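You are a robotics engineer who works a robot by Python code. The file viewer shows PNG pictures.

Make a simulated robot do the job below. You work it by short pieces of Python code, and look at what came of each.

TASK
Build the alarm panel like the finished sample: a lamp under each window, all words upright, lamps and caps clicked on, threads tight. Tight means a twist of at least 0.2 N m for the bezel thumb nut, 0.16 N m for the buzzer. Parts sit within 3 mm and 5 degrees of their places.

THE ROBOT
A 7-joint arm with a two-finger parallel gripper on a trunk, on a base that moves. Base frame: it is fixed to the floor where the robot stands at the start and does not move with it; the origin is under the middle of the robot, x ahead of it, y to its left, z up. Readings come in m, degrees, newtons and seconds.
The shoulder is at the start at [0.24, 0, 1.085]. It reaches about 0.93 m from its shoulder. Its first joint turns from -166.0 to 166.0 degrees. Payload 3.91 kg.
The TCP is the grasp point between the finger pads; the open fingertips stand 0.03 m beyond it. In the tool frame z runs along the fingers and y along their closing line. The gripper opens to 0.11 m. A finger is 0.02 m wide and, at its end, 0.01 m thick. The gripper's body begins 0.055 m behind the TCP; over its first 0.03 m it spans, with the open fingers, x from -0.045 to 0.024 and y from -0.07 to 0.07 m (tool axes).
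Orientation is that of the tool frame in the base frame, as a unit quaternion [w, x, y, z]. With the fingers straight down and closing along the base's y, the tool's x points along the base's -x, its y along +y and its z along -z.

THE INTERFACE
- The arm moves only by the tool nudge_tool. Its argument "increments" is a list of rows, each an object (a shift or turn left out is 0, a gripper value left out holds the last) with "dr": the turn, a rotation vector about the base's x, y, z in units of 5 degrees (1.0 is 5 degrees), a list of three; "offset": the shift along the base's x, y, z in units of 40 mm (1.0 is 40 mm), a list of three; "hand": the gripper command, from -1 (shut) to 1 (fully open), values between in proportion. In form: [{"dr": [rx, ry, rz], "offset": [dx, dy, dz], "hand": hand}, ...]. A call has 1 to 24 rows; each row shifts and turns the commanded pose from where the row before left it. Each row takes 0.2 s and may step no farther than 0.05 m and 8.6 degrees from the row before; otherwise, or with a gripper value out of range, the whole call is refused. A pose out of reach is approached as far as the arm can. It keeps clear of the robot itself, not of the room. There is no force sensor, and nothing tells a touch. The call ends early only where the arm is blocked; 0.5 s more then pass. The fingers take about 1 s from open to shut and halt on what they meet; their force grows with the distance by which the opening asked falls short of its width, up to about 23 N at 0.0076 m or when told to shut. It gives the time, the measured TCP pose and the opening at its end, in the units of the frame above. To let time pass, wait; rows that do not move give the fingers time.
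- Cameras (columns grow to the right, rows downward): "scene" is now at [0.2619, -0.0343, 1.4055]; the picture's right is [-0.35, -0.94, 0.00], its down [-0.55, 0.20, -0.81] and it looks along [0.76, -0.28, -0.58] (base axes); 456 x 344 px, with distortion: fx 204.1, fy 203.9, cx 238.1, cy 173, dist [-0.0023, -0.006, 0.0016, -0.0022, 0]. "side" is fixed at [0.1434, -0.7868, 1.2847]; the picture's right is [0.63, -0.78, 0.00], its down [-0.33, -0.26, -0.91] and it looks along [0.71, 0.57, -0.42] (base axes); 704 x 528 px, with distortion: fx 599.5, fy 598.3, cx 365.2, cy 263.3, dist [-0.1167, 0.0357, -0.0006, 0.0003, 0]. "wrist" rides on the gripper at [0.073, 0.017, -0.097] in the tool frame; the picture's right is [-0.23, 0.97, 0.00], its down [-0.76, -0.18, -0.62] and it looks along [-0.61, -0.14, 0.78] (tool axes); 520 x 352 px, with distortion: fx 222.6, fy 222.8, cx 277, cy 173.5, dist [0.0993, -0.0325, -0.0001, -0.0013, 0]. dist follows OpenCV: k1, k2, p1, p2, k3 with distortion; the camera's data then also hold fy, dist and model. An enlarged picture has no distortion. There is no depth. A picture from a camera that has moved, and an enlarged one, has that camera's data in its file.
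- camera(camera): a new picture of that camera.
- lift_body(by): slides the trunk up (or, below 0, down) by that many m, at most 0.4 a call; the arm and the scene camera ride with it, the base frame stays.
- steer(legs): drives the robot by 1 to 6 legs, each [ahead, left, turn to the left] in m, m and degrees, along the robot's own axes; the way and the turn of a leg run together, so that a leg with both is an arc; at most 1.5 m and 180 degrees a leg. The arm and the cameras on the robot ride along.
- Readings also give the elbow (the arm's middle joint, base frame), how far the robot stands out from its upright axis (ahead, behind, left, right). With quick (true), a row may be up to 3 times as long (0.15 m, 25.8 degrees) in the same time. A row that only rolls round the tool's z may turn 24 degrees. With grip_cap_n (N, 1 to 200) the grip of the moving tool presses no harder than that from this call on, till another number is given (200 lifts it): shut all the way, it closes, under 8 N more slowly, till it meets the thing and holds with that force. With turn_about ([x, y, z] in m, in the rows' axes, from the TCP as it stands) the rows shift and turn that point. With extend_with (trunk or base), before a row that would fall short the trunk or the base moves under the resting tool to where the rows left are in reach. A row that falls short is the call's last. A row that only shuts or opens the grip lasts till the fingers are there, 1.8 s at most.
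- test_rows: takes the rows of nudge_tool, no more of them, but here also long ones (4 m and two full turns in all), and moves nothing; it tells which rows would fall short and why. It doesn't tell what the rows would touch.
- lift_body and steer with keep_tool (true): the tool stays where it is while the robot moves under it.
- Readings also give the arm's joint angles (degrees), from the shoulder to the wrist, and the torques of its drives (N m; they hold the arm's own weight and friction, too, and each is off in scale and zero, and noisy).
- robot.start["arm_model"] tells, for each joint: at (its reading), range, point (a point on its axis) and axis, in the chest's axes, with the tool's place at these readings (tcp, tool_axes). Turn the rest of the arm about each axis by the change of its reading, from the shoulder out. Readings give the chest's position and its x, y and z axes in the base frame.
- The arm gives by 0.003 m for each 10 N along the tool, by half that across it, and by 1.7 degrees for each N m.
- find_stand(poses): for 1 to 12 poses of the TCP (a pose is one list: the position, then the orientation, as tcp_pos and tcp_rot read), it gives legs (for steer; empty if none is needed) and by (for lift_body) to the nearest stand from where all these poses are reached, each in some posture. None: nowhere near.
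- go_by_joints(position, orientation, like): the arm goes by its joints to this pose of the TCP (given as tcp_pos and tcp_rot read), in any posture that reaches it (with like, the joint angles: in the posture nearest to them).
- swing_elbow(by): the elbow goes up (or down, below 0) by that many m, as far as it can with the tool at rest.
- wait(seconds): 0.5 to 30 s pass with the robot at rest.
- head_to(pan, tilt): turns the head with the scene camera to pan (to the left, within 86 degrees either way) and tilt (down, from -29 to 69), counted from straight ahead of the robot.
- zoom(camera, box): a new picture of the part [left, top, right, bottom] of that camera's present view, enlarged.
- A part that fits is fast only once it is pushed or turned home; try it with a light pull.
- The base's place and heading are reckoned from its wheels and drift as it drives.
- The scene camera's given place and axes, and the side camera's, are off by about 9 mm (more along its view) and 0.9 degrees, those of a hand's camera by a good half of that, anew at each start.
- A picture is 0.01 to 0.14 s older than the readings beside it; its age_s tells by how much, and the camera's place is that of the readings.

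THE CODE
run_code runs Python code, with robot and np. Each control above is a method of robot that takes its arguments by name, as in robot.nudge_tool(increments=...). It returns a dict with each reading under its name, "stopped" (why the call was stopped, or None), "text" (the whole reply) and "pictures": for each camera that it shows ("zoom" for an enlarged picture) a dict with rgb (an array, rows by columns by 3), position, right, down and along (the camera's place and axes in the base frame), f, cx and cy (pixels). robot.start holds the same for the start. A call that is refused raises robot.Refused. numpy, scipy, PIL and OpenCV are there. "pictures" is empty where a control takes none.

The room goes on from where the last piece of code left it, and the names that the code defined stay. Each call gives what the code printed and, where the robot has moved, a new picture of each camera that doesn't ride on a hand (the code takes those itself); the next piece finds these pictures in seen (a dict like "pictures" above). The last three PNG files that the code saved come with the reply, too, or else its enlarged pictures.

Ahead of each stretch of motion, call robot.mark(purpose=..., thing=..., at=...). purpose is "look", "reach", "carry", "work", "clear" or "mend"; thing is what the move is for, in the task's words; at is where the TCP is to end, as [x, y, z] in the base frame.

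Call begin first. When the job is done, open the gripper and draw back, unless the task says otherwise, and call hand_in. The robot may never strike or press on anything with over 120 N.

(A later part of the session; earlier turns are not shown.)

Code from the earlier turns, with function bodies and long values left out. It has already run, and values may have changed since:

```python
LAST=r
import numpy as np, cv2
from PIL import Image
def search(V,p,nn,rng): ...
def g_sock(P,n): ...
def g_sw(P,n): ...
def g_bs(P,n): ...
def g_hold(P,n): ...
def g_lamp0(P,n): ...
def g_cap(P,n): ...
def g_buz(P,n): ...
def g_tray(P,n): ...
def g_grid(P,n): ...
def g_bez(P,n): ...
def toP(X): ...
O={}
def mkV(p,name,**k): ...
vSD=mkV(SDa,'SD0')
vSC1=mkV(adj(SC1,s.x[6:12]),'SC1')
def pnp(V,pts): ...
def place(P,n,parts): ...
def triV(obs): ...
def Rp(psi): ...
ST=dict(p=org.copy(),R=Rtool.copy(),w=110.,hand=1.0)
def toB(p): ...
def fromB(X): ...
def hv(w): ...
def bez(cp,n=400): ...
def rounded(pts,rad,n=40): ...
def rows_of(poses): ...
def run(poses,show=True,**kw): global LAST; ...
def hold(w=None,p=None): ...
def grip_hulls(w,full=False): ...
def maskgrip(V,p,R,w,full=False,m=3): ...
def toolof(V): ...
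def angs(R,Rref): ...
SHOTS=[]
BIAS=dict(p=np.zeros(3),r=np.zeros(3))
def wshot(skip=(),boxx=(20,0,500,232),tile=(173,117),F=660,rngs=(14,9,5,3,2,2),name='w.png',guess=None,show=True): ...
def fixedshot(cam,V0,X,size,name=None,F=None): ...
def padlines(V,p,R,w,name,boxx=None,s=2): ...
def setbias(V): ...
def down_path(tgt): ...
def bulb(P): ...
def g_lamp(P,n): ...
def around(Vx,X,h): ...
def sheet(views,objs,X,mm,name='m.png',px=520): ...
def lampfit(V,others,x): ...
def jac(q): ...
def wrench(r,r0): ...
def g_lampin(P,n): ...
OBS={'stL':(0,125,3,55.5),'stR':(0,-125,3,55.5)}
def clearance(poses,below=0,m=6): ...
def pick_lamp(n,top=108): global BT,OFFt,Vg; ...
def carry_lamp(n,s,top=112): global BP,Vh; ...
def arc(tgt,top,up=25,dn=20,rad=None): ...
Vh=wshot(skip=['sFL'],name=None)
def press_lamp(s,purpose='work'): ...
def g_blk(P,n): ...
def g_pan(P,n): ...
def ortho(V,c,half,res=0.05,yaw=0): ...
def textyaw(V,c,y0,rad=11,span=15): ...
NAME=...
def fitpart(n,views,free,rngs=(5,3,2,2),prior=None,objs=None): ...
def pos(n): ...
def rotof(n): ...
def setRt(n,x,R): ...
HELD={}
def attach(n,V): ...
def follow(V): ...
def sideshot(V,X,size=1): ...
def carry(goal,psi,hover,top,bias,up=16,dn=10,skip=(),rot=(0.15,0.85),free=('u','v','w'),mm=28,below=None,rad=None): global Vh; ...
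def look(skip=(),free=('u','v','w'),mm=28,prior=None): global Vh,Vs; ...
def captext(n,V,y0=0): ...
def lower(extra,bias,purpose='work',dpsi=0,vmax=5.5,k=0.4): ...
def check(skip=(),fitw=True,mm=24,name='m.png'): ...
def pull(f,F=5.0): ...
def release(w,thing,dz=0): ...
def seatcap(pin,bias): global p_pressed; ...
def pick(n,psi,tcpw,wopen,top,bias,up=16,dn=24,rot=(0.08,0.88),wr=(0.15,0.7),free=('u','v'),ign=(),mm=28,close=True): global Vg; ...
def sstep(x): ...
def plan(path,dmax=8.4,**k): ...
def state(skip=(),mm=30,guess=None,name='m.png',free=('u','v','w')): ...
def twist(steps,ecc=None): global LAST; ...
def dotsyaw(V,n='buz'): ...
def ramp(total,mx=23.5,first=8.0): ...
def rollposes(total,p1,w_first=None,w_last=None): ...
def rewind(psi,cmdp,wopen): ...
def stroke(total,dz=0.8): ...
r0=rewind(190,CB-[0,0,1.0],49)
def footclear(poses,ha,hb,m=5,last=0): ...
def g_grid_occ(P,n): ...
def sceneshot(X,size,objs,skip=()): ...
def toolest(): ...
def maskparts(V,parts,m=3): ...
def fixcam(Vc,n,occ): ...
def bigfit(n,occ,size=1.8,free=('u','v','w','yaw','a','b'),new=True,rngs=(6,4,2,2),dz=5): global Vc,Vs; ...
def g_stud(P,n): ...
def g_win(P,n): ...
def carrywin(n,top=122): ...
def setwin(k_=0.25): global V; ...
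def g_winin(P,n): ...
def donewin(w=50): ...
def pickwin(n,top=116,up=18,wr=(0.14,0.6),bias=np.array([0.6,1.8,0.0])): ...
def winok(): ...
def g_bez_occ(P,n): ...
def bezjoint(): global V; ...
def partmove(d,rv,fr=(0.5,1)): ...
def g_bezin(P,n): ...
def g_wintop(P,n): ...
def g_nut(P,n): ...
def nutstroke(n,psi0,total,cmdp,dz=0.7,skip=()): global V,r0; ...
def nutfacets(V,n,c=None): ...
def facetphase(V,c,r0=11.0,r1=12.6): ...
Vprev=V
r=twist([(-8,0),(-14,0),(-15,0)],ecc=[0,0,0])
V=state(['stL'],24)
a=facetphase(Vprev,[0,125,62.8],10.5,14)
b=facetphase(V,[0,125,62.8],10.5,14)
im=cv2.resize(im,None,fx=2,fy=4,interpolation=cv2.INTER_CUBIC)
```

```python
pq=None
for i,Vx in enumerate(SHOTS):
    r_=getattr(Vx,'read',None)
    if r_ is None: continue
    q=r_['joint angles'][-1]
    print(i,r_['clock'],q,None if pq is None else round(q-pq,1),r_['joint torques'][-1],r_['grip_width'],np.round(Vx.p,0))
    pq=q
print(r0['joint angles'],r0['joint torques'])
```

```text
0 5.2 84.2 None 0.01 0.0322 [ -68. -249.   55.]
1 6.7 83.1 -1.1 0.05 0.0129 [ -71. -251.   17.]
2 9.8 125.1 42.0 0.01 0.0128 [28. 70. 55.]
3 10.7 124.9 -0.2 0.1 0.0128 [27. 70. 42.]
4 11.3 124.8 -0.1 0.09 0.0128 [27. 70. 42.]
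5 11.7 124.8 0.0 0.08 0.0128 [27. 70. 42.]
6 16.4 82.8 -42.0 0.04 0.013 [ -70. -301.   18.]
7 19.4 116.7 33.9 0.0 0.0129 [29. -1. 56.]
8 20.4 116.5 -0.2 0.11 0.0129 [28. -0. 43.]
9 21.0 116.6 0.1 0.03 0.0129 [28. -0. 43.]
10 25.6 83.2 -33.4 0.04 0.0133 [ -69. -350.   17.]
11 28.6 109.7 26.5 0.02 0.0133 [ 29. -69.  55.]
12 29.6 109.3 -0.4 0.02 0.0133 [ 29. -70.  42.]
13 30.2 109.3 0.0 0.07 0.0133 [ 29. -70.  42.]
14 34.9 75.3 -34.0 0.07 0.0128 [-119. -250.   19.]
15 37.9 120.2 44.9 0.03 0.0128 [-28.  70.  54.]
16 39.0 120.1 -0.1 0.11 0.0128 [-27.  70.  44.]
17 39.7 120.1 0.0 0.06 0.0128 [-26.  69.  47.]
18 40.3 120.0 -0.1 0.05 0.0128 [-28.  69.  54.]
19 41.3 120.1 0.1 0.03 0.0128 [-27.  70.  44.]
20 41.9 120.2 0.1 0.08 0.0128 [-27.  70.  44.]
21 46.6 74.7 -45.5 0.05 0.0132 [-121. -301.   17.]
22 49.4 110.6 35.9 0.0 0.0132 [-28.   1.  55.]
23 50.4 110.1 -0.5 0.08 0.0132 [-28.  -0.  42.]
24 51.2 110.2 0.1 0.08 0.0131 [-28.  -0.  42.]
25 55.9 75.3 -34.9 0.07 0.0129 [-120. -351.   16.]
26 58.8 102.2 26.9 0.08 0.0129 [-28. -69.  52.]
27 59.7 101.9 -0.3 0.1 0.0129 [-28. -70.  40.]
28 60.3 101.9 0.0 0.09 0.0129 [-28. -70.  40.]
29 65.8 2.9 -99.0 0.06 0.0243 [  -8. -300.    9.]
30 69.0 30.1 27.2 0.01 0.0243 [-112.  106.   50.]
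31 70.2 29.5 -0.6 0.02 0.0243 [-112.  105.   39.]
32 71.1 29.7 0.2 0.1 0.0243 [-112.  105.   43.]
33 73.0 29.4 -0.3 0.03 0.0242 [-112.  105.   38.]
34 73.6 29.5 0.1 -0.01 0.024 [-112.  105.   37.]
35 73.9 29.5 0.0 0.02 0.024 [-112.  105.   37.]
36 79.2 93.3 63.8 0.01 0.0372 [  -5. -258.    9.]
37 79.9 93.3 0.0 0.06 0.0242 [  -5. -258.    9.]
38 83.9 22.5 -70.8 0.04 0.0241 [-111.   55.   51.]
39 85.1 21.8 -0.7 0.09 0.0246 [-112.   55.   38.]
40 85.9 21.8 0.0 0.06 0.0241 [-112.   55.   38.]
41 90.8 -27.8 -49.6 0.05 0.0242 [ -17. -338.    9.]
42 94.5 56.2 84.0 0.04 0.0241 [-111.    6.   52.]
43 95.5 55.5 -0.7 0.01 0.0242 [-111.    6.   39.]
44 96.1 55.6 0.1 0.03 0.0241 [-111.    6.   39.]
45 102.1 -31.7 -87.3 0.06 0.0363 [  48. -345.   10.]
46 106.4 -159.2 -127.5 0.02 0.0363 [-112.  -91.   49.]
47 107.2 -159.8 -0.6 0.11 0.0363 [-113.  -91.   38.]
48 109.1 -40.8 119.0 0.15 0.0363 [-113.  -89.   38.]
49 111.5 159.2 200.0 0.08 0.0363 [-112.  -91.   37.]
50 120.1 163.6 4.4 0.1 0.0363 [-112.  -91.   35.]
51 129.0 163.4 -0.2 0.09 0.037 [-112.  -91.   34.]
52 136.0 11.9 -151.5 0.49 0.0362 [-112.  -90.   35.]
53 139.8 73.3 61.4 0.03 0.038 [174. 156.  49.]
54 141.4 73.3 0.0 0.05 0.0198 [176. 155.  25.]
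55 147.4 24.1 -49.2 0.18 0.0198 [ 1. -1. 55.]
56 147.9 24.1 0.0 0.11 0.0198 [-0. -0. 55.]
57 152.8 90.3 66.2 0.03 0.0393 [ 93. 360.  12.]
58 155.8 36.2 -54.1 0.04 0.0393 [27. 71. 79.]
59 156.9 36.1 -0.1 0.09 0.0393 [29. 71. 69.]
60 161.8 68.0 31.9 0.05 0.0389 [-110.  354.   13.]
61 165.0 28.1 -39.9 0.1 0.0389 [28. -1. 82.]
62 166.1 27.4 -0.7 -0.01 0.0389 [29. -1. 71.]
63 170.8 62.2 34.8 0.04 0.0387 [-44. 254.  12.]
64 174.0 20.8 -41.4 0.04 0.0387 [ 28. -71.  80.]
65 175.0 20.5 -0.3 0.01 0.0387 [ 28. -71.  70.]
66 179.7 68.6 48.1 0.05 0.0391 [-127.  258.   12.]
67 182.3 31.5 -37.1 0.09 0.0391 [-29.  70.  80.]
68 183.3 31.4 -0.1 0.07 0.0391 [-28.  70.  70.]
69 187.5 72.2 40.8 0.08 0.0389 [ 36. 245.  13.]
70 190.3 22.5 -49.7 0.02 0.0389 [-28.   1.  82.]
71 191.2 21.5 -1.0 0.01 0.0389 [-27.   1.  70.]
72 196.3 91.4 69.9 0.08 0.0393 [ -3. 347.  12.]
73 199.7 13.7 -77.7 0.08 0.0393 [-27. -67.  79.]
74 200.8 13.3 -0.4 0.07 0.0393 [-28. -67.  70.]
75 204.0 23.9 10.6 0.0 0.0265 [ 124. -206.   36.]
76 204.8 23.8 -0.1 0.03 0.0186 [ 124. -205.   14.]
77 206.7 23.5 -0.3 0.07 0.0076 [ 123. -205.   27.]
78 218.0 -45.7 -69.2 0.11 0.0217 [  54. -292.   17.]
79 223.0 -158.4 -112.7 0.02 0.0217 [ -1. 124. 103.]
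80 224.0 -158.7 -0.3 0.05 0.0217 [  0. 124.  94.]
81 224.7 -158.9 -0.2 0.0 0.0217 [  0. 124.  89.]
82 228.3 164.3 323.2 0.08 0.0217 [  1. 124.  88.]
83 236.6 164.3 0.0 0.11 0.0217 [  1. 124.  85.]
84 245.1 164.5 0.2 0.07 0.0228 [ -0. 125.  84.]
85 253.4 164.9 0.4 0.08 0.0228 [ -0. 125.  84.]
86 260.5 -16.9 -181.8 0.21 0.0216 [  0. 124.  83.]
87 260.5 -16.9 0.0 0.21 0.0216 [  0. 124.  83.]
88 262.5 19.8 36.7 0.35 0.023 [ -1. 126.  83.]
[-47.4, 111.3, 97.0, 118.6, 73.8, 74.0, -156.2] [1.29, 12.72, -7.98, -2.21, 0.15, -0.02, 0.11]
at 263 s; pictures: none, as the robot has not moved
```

```python
setRt('nut2',np.array([0,125,43.]),np.eye(3))
OBS['nutL']=(0,125,13,63.2);OBS['peg']=(54.7,-244.7,3.5,-14)
print(pos('nut1'))
Va=fixedshot('side',vSD,pos('nut1'),1);Vb=fixedshot('scene',vSC1,pos('nut1'),1)
sheet([Va,Vb],O,pos('nut1')+[0,0,8],40,px=550)
psi=208;bias=np.array([1.5,1.4,0.5])
x=pos('nut1')*[1,1,0]+[0,0,15];tgt=x-Rp(psi)@[0,0.25,0]-bias
ST0=dict(ST);ST['w']=36
ps=plan(arc(tgt,120,up=20,dn=30),psi=psi,w=37,v0=8,v1=4,rot=(0.08,0.88),wr=(0.15,0.7))
print(len(ps),clearance(ps));
for p_ in ps: print(np.round(p_[0],1),round(p_[3],1),p_[2])
print(robot.test_rows(increments=rows_of(ps))['text'][:600])
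ST.update(ST0)
```

```text
[  33.4596 -255.7081  -25.0997]
18 {'stL': np.float64(-3.2), 'stR': np.float64(31.3), 'fire': np.float64(20.4), 'mains': np.float64(38.6), 'leak': np.float64(37.7), 'door': np.float64(1.3), 'heat': np.float64(36.9), 'fans': np.float64(37.7), 'tabF': np.float64(29.0), 'tabB': np.float64(29.0), 'bezR': np.float64(33.0), 'bezL': np.float64(9.3), 'nutL': np.float64(-10.9), 'peg': np.float64(63.1)}
[ -0.4 123.2  96.9] 111.0 36.0
[  1.  106.7 115.3] 111.0 36.0
[  4.4  66.6 119.8] 115.3 36.00636202286999
[  7.1  34.5 120. ] 123.5 36.08829696349723
[  9.3   8.8 120. ] 131.7 36.20865990984417
[ 11.5 -17.  120. ] 140.0 36.33220441866164
[ 13.7 -42.8 120. ] 148.2 36.45574892747911
[ 15.8 -68.6 120. ] 156.5 36.57929343629657
[ 18.  -94.3 120. ] 164.7 36.702837945114034
[  20.2 -120.1  120. ] 172.9 36.8263824539315
[  22.4 -145.9  119.1] 181.2 36.9386988632554
[  24.6 -171.5  116.4] 189.4 36.994689621514944
[  26.7 -196.9  111. ] 197.6 37.0
[  29.5 -229.8   96.3] 205.6 37.0
[  31.5 -252.8   68.2] 208.0 37.0
[  31.8 -256.9   41.2] 208.0 37.0
[  31.8 -256.9   23.1] 208.0 37.0
[  31.8 -256.9   14.5] 208.0 37.0
every row is in reach
at 263 s; pictures: scene, side, m.png
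```

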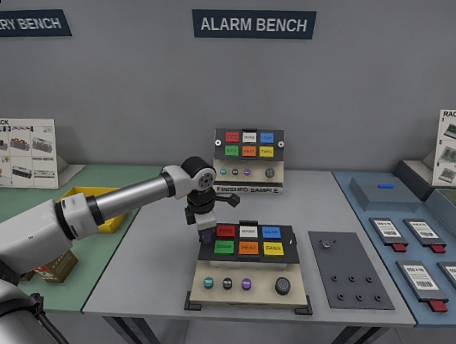

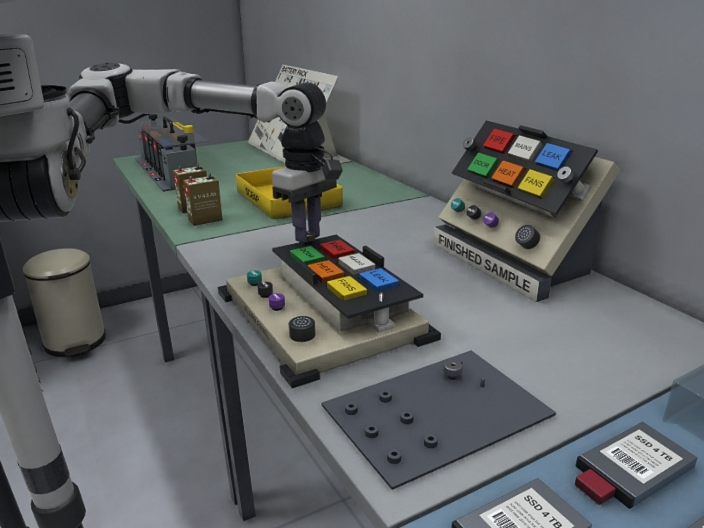

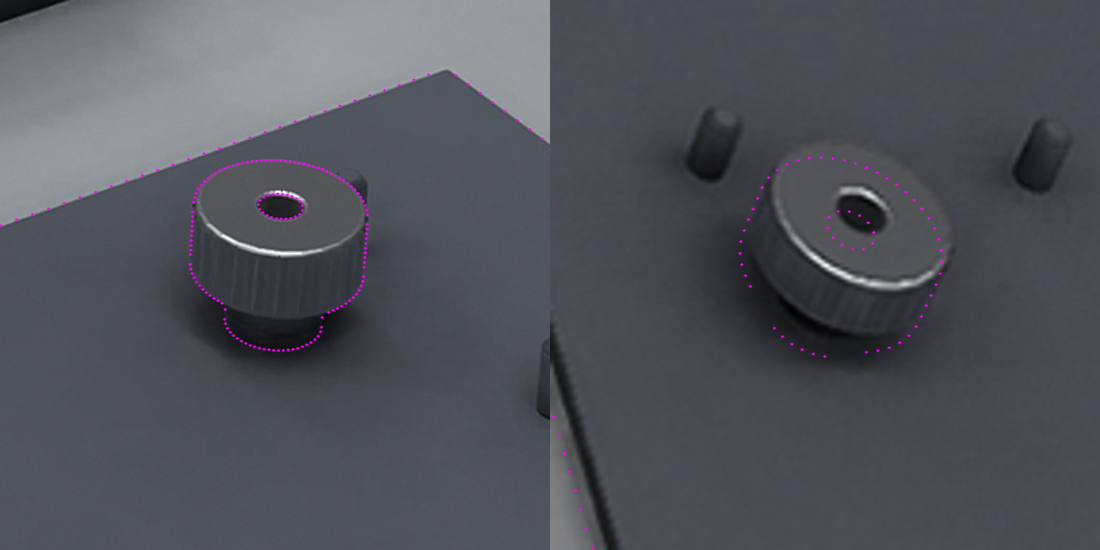

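```python
release(36,'bezel thumb nut')
pick('nut1',208,15,37,124,np.array([1.5,1.4,0.5]),up=27,dn=34,ign=('stL','nutL','door','bezL','fire'),mm=26)
```

```text
clear {'stL': np.float64(-3.2), 'stR': np.float64(35.4), 'fire': np.float64(24.7), 'mains': np.float64(42.6), 'leak': np.float64(41.6), 'door': np.float64(1.3), 'heat': np.float64(40.9), 'fans': np.float64(41.8), 'tabF': np.float64(32.9), 'tabB': np.float64(33.0), 'bezR': np.float64(37.2), 'bezL': np.float64(9.3), 'nutL': np.float64(-10.9), 'peg': np.float64(69.3)}
rows 19 t 268.9 cmd [  31.84 -256.89   14.5 ] 208.0 read-cmd [1.5 2.  0.1] grip 0.0216 q [12.1, 103.4, 107.5, 92.4, 76.6, 72.7, -107.2] tq [1.36, 17.17, -8.47, -1.74, 0.09, 0.03, 0.05]
  w89 n 108 med 0.12 in 0.98
tool [  31.9  -255.23   15.32] -cmd [0.06 1.65 0.82] ang [ 0.23 -0.1   0.25] sd [0.64 1.18 0.98 0.28 0.33 0.27]
  w89 n 67 med 0.46 in 0.88
  side n 91 med 0.90 in 0.57
nut1 u=32.75(0.07) v=-254.69(0.08)
in tool [ 0.98  0.13 40.42]
at 269 s; pictures: scene, side, g.png
```

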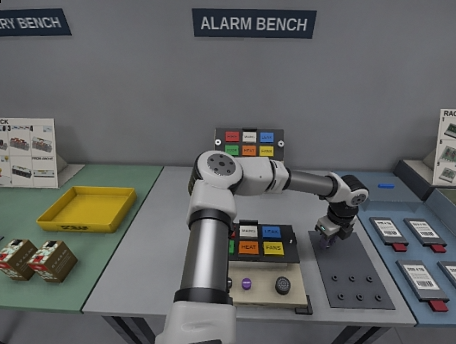

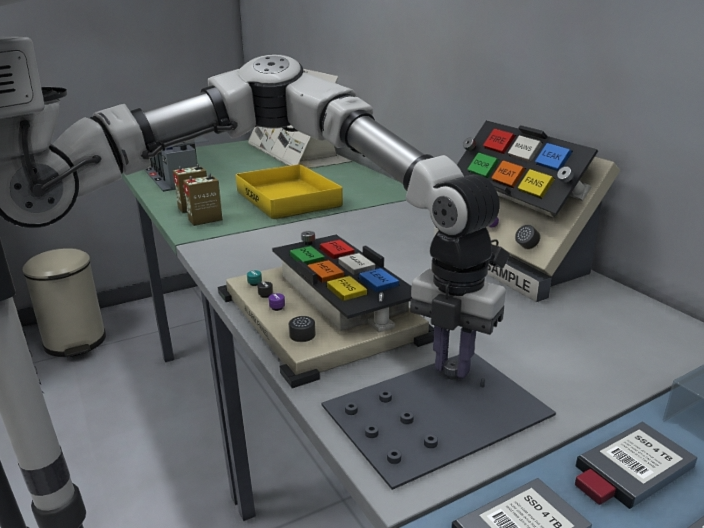

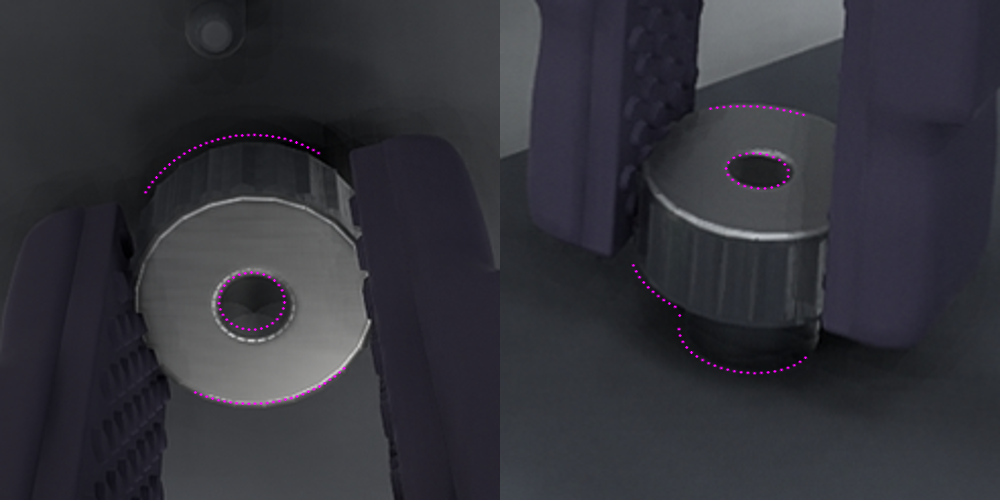

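```python
n='nut1';goal=np.array([0,-125,43.]);psi=262;hover=17;bias=np.array([1.2,1.6,0.5])
seat=goal-Rp(psi)@HELD['x'];HELD['goal']=goal
ps=plan(arc(seat+[0,0,hover]-bias,124,up=35,dn=9,rad=(80,50)),psi=psi,v0=6,v1=5,rot=(0.12,0.85))
c=clearance(ps,HELD['x'][2]-30);print(c)
for p_ in ps: print(np.round(p_[0],1),round(p_[3],1))
t=robot.test_rows(increments=rows_of(ps))['text'];print(t[:300])
assert min(v for k,v in c.items() if k!='stR')>6 and c['stR']>3 and t.startswith('every row')
robot.mark(purpose='carry',thing=NAME[n],at=toB(seat))
run(ps);BIAS['p']=bias.copy();setRt(n,goal+[0,0,hover],Rp(psi)@HELD['R'])
look(['stR'],('u','v','w','a','b'),24,prior={'u':.8,'v':.8,'w':.8,'a':1.0,'b':1.0})
```

```text
{'stR': np.float64(4.0), 'bezR': np.float64(16.5), 'peg': np.float64(64.6)}
[  31.8 -256.9   27.4] 208.0
[  31.8 -256.8   54.2] 208.8
[  30.9 -253.2   80.9] 216.8
[  28.7 -244.8   99.9] 225.2
[  25.  -230.4  114.4] 233.6
[  20.2 -211.6  122. ] 241.9
[  15.  -191.5  124. ] 250.3
[   9.4 -169.8  123.9] 258.7
[   2.2 -141.8  120.8] 262.0
[  -1.5 -127.6  109.8] 262.0
[  -1.5 -127.6   99.9] 262.0
every row is in reach
rows 11 t 271.6 cmd [  -1.46 -127.56   99.92] 262.0 read-cmd [ 1.7  1.8 -1.1] grip 0.0219 q [-11.8, 111.3, 96.8, 112.4, 72.2, 76.2, -157.7] tq [1.27, 13.59, -8.03, -1.9, 0.2, -0.09, 0.03]
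  w90 n 536 med 0.22 in 0.87
tool [  -0.49 -125.07   99.68] -cmd [ 0.97  2.48 -0.24] ang [ 0.16 -0.06  0.01] sd [0.1  0.1  0.08 0.04 0.03 0.03]
by grasp [-0.2915  0.8963 16.2641] 53.76
  w90 n 85 med 0.41 in 0.73
  side n 97 med 0.20 in 0.96
nut1 u=0.46(0.13) v=-123.98(0.11) w=59.75(0.05) a=0.26(0.39) b=-0.45(0.43)
in tool [ 1.21  0.85 39.93]
part-goal [ 0.4602  1.0158 16.7507]
at 272 s; pictures: scene, side, w.png, m.png
```

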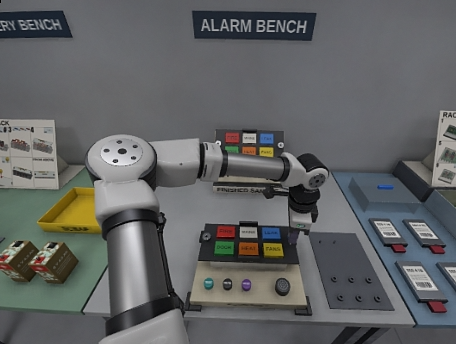

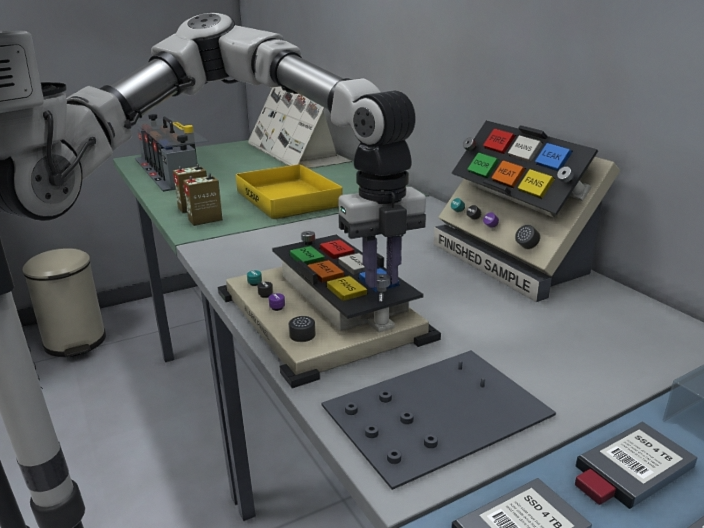

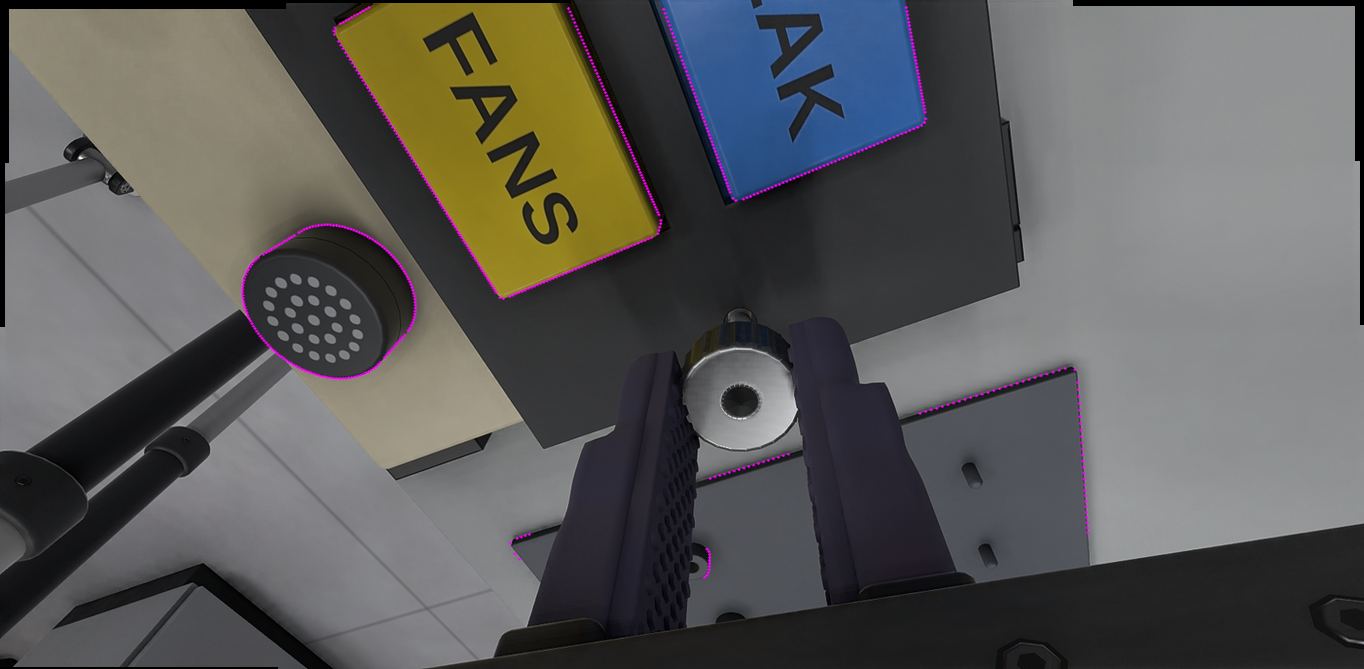

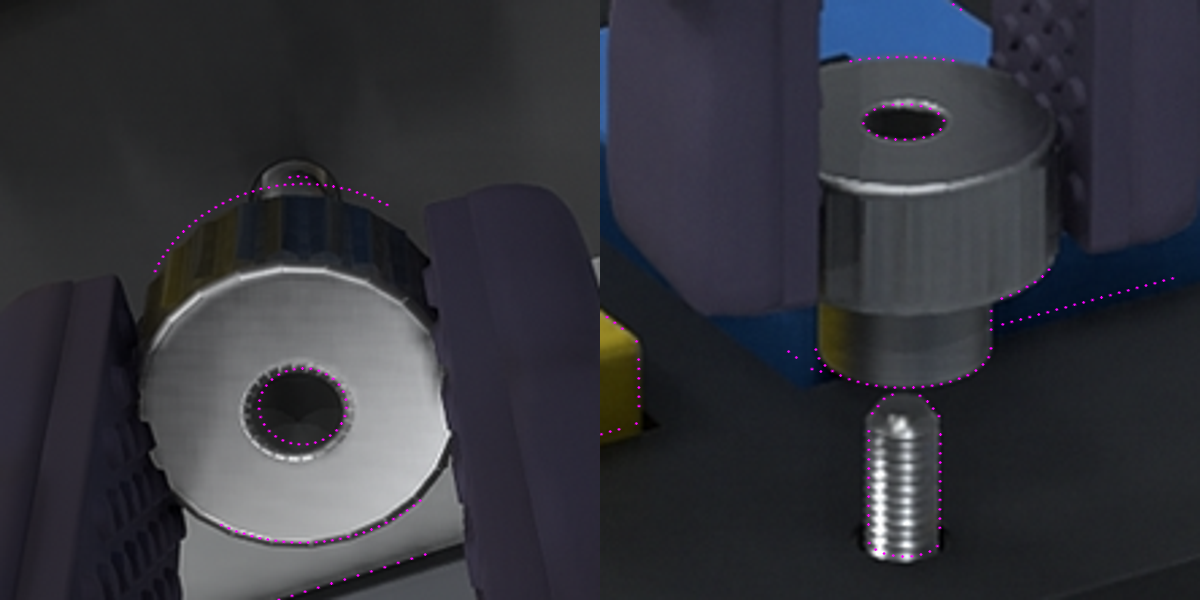

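```python
setRt('nut1',np.array([0.2,-124.4,60.0]),np.eye(3));attach('nut1',Vh)
f=lower(-3.0,np.array([1.1,1.9,0.1]),purpose='carry')
V=state(['stR'],24);V0r=V
a=facetphase(V,pos('nut1')+[0,0,19.8],10.5,14)
im=cv2.resize(a.T,None,fx=2,fy=4,interpolation=cv2.INTER_CUBIC)
Image.fromarray(np.clip(im,0,255).astype(np.uint8)).save('f.png')
```

```text
in tool [ 0.76  0.65 39.68]
rows 4 t 272.6 cmd [  -1.71 -127.92   85.58] 262.0 read-cmd [2.8 1.3 1.9] grip 0.0219 q [-11.2, 110.4, 98.2, 112.4, 73.4, 75.3, -158.2] tq [2.91, 12.74, -8.23, -1.89, 0.04, -1.0, 0.08]
press [ 0.6 -3.9 -2.4]
by grasp [0.0409 0.0273 4.3761] tool-cmd [1.1097 2.2122 1.4757] ang [0.2532 0.0045 0.0246]
  w91 n 67 med 0.38 in 0.76
  side n 82 med 0.28 in 0.94
nut1 u=-0.08(0.07) v=-124.63(0.06) w=46.70(0.05)
at 273 s; pictures: scene, side, m.png, f.png
```

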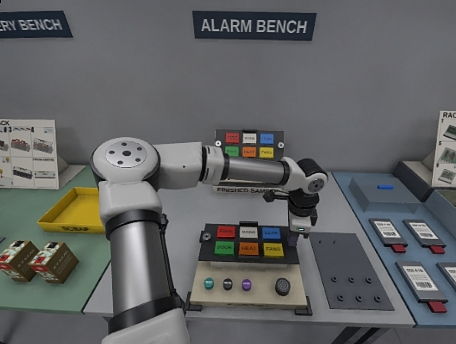

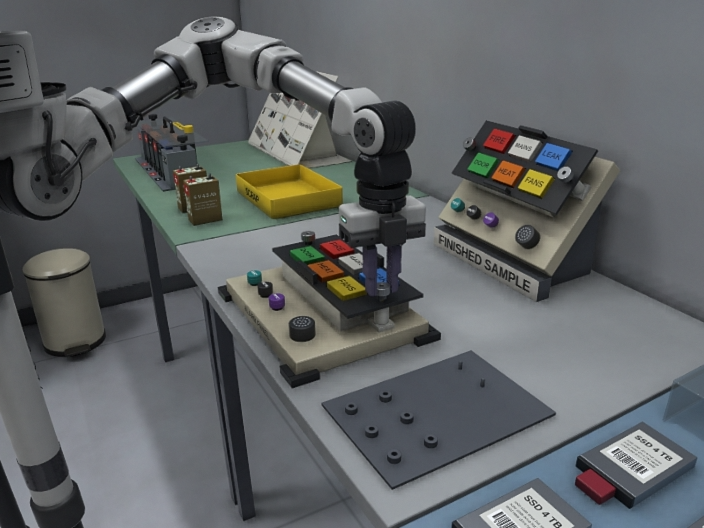

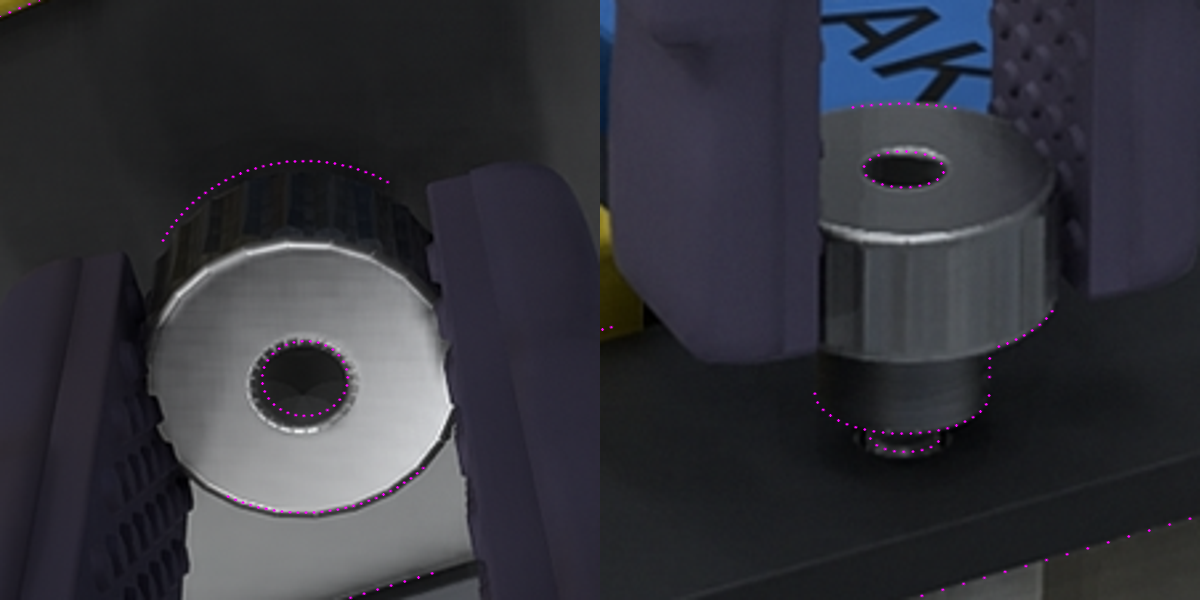

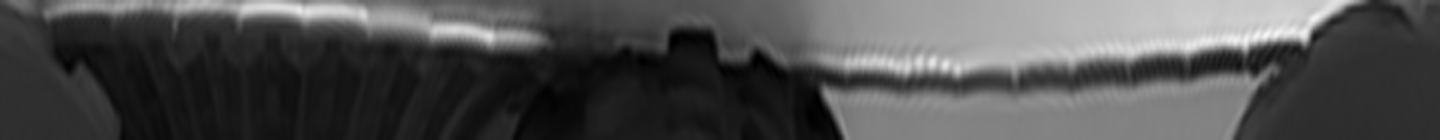

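```python
robot.mark(purpose='work',thing='bezel thumb nut',at=toB(ST['p']-[0,0,1]))
HELD['x']=np.array([0.78,0.5,39.9])
r=twist([(a,0) for a in ramp(-326)])
print(wrench(r,Vh.read))
V=state(['stR'],24);V1r=V
def strip(Vs_,name='f.png'):
    im=np.concatenate([facetphase(v_,[0,-125,w_+19.8],10.5,14).T for v_,w_ in Vs_],0);im=cv2.resize(im,None,fx=2,fy=4,interpolation=cv2.INTER_CUBIC)
    Image.fromarray(np.clip(im,0,255).astype(np.uint8)).save(name)
strip([(V0r,47.1),(V1r,46.2)])
```

```text
t 276.2 psi -64.0 read-cmd [1.  1.8 0.4] yawerr [ 0.14  0.1  -0.1 ] grip 0.0219 q [-12.1, 93.4, 86.7, 112.6, 85.5, 91.7, 164.7] tq [2.14, 14.97, -10.68, -1.61, 0.72, -0.82, 0.07]
(array([ 1.7, -2.9,  5. ]), array([-0.05,  0.17, -0.06,  0.75,  0.27,  0.01,  0.04]), array([-0.7 , -1.68,  4.6 , -0.22, -0.81, -0.04]))
by grasp [-0.1267  0.1639  3.1869] tool-cmd [1.103  2.3683 0.5048] ang [0.0587 0.0956 0.1854]
  w92 n 78 med 0.48 in 0.67
  side n 35 med 0.26 in 0.94
nut1 u=0.02(0.07) v=-124.43(0.06) w=45.71(0.08)
at 276 s; pictures: scene, side, m.png, f.png
```

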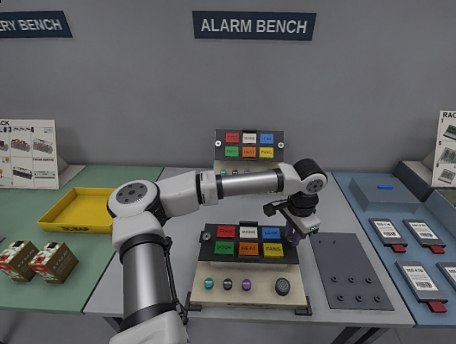

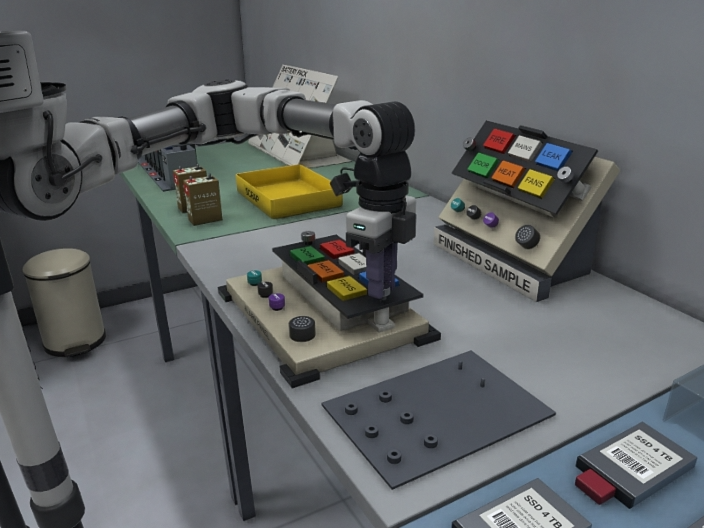

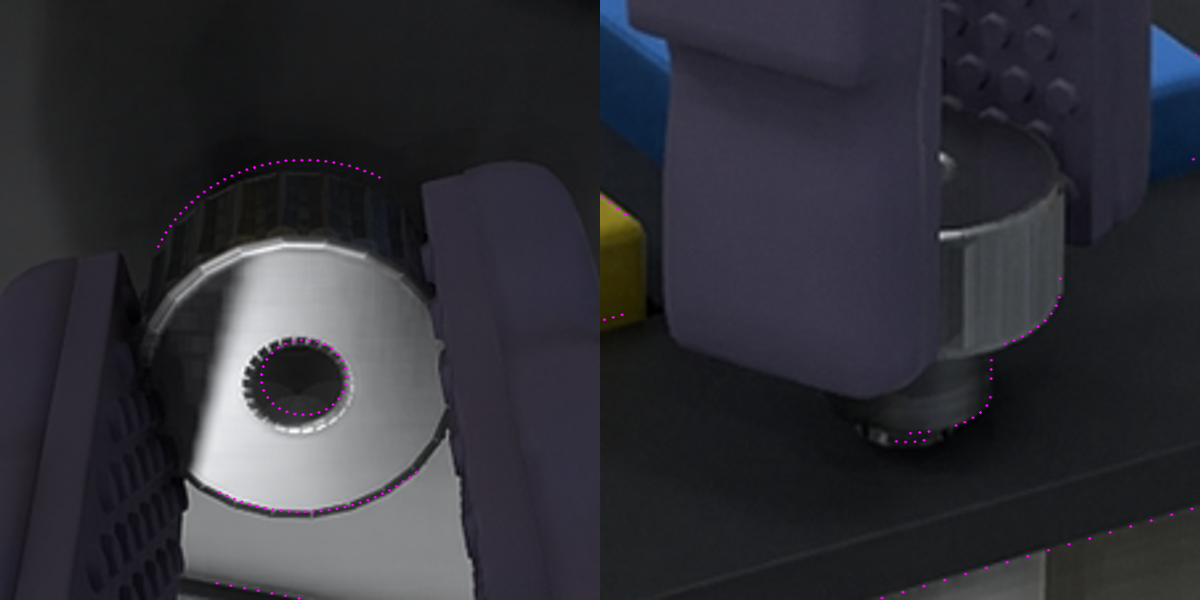

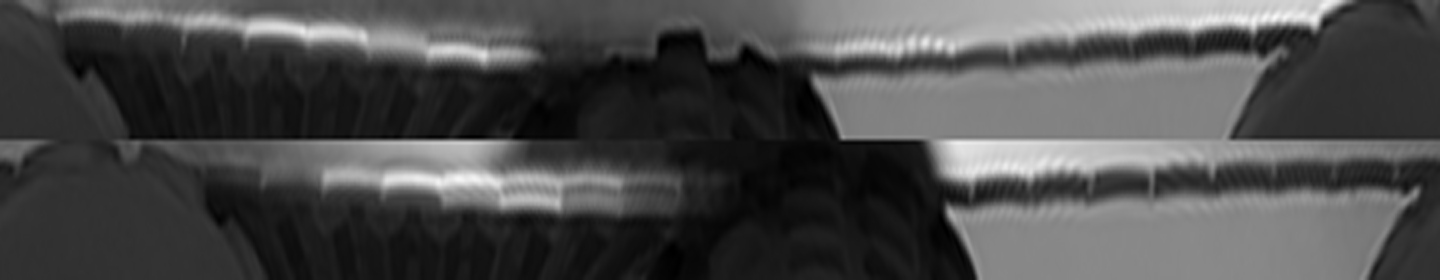

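```python
robot.mark(purpose='work',thing='bezel thumb nut',at=toB(np.array([0,-125,84.6])))
CR=np.array([-1.1,-127.2,85.4])
r=nutstroke('nut1',266,330,CR,0.9,skip=['stR']);V2r=V
strip([(V0r,47.1),(V1r,46.2),(V2r,45.3)])
```

```text
rows 18 t 281.1 cmd [  -1.1 -127.2   85.4] 266.0 read-cmd [ 1.4  1.6 -0.5] grip 0.0231 q [-11.5, 109.8, 98.1, 112.8, 74.2, 75.1, -162.6] tq [1.18, 13.93, -8.32, -2.18, 0.26, -0.02, 0.11]
rows 16 t 284.7 cmd [  -1.1 -127.2   84.5] -64.0 read-cmd [3.2 1.  0.2] grip 0.0216 q [-12.0, 93.2, 87.1, 112.6, 85.7, 91.3, 164.6] tq [-0.02, 15.37, -9.58, -1.05, 0.47, 0.68, 0.1]
wrench (array([-1.2,  2.9,  4.8]), array([-0.22,  0.13, -0.12,  1.07,  0.37, -0.01, -0.01]), array([-4.89,  4.9 ,  4.24, -0.43, -1.22,  0.01]))
by grasp [ 0.2832 -1.3559  1.5558] tool-cmd [1.3529 0.8473 0.0563] ang [0.0705 0.1675 0.1137]
  w93 n 108 med 0.84 in 0.61
  side n 33 med 0.36 in 0.91
nut1 u=-0.14(0.09) v=-124.95(0.07) w=45.06(0.09)
in tool [ 1.45  0.43 39.49]
at 285 s; pictures: scene, side, m.png, f.png
```

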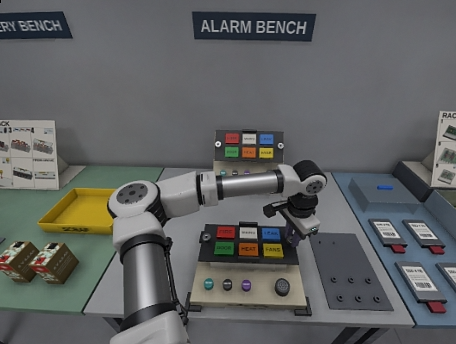

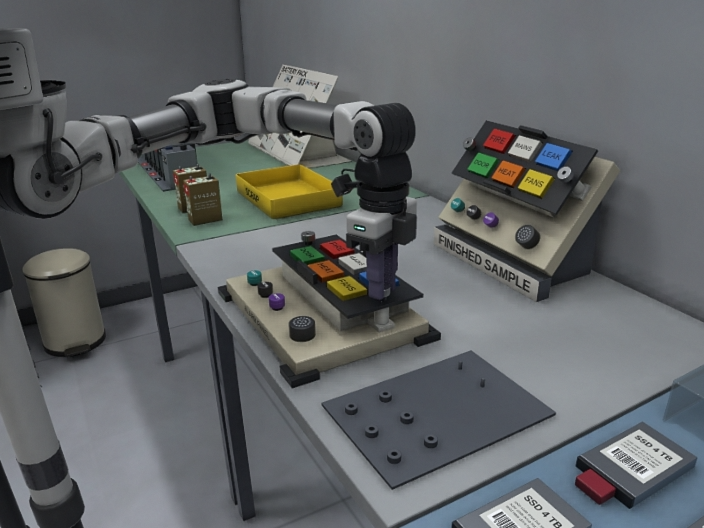

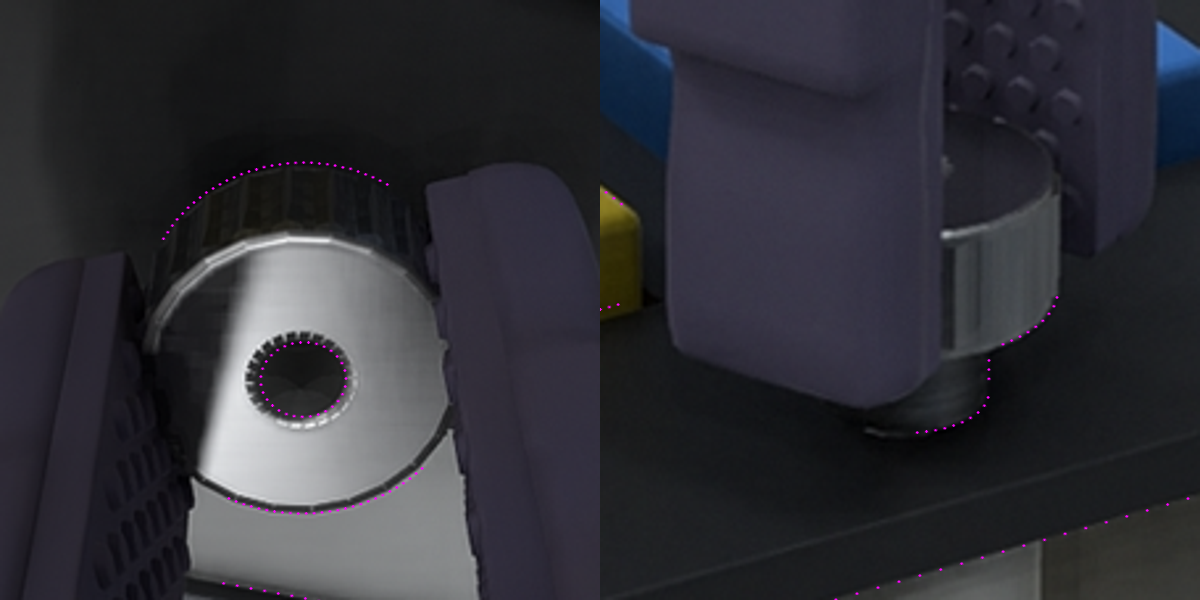

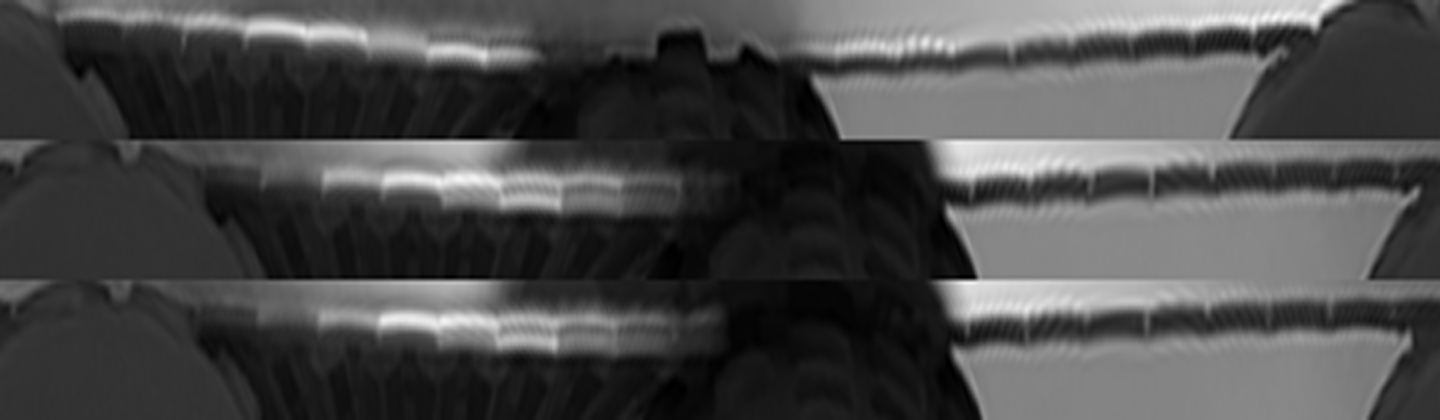

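```python
robot.mark(purpose='work',thing='bezel thumb nut',at=toB(np.array([0,-125,82.9])))
r=nutstroke('nut1',266,330,np.array([-1.2,-127.1,84.5]),0.9,skip=['stR']);V3r=V
assert r['joint torques'][-1]<0.2
r=nutstroke('nut1',266,330,np.array([-1.2,-127.1,83.6]),0.9,skip=['stR']);V4r=V
strip([(V2r,45.3),(V3r,44.4),(V4r,43.4)])
```

```text
rows 18 t 289.6 cmd [  -1.2 -127.1   84.5] 266.0 read-cmd [ 3.  -0.3 -0.6] grip 0.0231 q [-11.5, 109.1, 97.8, 112.6, 74.5, 75.6, -162.7] tq [1.15, 13.99, -8.3, -2.38, 0.35, 0.0, 0.1]
rows 16 t 293.6 cmd [  -1.2 -127.1   83.6] -64.0 read-cmd [ 0.7  0.7 -0.5] grip 0.0231 q [-12.2, 93.1, 86.9, 112.9, 86.0, 91.3, 164.5] tq [1.16, 15.27, -9.83, -0.4, 0.21, -0.05, 0.0]
wrench (array([-2.3, -0.3,  4.5]), array([-0.51,  0.55,  0.02,  1.29,  0.4 , -0.08, -0.1 ]), array([-7.09,  2.69,  3.83, -0.68, -1.54,  0.11]))
by grasp [ 0.0437 -0.8077  0.7308] tool-cmd [1.0125 1.4324 0.1304] ang [-0.1253 -0.1206 -0.0217]
  w94 n 115 med 0.81 in 0.60
  side n 35 med 0.42 in 1.00
nut1 u=-0.13(0.09) v=-124.98(0.07) w=44.17(0.08)
in tool [ 0.82  0.4  39.56]
rows 18 t 299.5 cmd [  -1.2 -127.1   83.6] 266.0 read-cmd [1.9 0.9 1.5] grip 0.0231 q [-11.5, 109.5, 97.9, 112.9, 74.6, 75.2, -162.5] tq [1.83, 12.84, -6.98, -1.8, 0.11, -0.06, 0.1]
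rows 16 t 303.1 cmd [  -1.2 -127.1   82.7] -64.0 read-cmd [0.6 0.8 1. ] grip 0.023 q [-12.2, 93.6, 87.0, 112.7, 85.5, 91.0, 164.6] tq [1.29, 13.51, -7.77, -0.04, 0.16, 0.09, 0.11]
wrench (array([-1.7,  0.6,  2.5]), array([-0.57,  0.24, -0.12,  1.3 ,  0.41, -0.07,  0.01]), array([-6.36,  3.97,  1.83, -0.77, -1.52, -0.  ]))
by grasp [ 0.2158 -1.2249  1.0189] tool-cmd [1.2421 1.0653 1.3185] ang [-0.1974 -0.0378  0.0925]
  w95 n 111 med 0.86 in 0.57
  side n 30 med 0.62 in 0.97
nut1 u=-0.44(0.10) v=-125.36(0.08) w=43.35(0.11)
in tool [ 1.07 -0.   40.66]
at 303 s; pictures: scene, side, m.png, f.png
```

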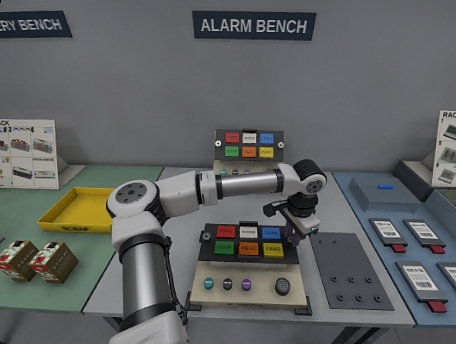

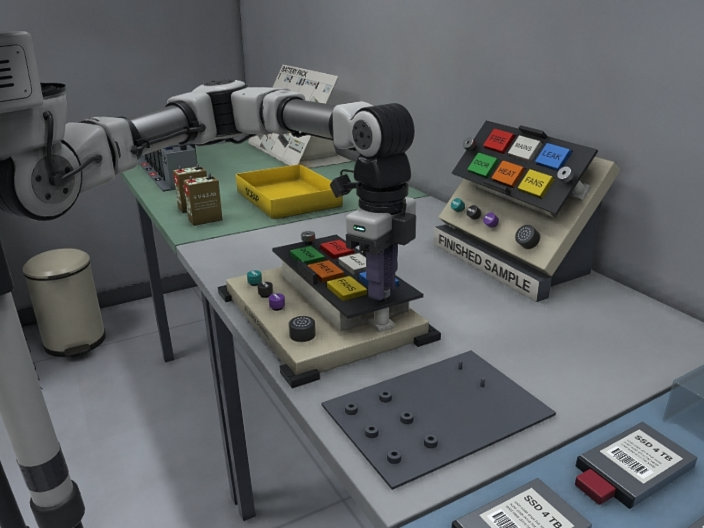

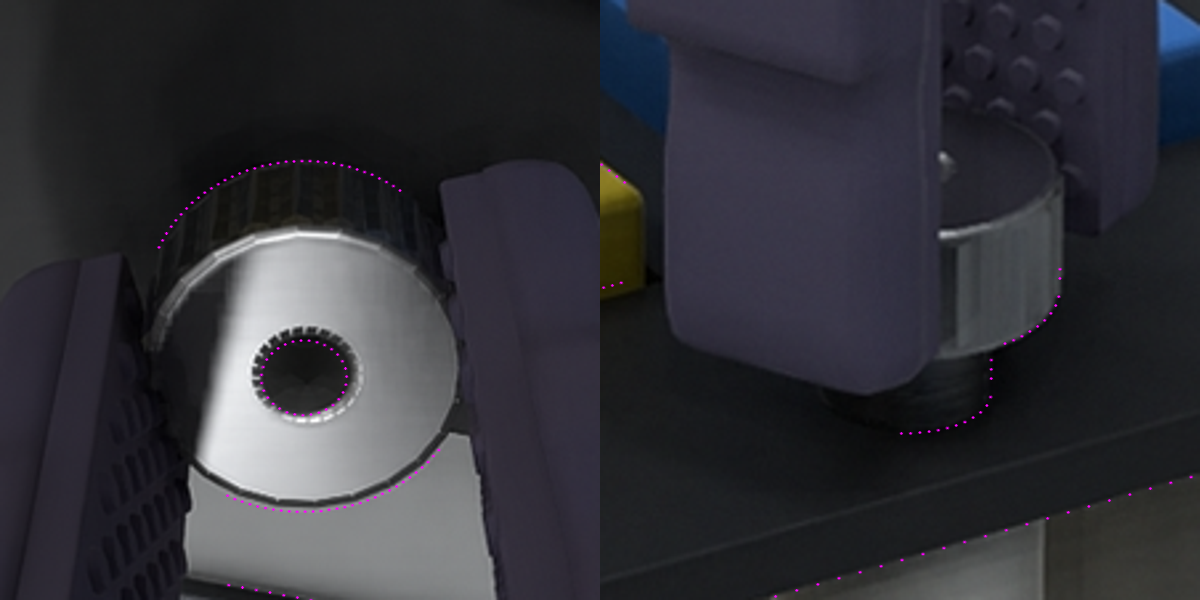

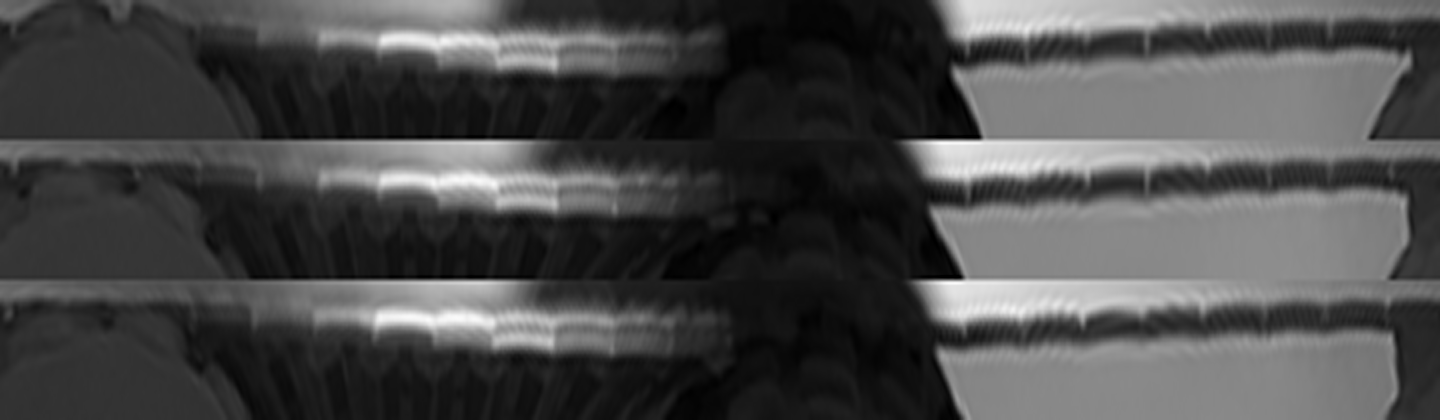

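```python
robot.mark(purpose='work',thing='bezel thumb nut',at=toB(np.array([0,-125,82.5])))
r=nutstroke('nut1',176,182,np.array([-1.1,-126.7,82.5]),0.35,skip=['stR']);V5r=V
strip([(V0r,47.1),(V4r,43.4),(V5r,43.0)])
```

```text
rows 14 t 307.2 cmd [  -1.1 -126.7   82.5] 176.0 read-cmd [2.4 2.1 0.1] grip 0.0215 q [-12.0, 102.5, 93.2, 112.4, 79.2, 82.5, -74.3] tq [1.28, 14.2, -8.5, -1.13, 0.08, 0.11, 0.09]
rows 10 t 310.0 cmd [  -1.1  -126.7    82.15] -6.0 read-cmd [2.4 2.  0.1] grip 0.0227 q [-12.2, 95.3, 88.3, 112.9, 84.7, 89.4, 106.4] tq [1.62, 14.64, -9.35, 0.24, -0.34, 0.22, 0.24]
wrench (array([-2.6,  0. ,  2.8]), array([-0.11,  0.17, -0.04,  0.54,  0.18, -0.01,  0.15]), array([-4.14,  1.29,  2.6 , -0.27, -0.54, -0.15]))
by grasp [ 0.7308 -0.2462 -0.3388] tool-cmd [1.5532 1.2628 0.5103] ang [ 0.1329 -0.2233  0.3752]
  w96 n 145 med 0.18 in 0.86
  side n 13 med 0.86 in 0.54
nut1 u=0.27(0.12) v=-125.33(0.07) w=41.97(0.21)
in tool [ 0.46  0.07 40.69]
at 310 s; pictures: scene, side, m.png, f.png
```

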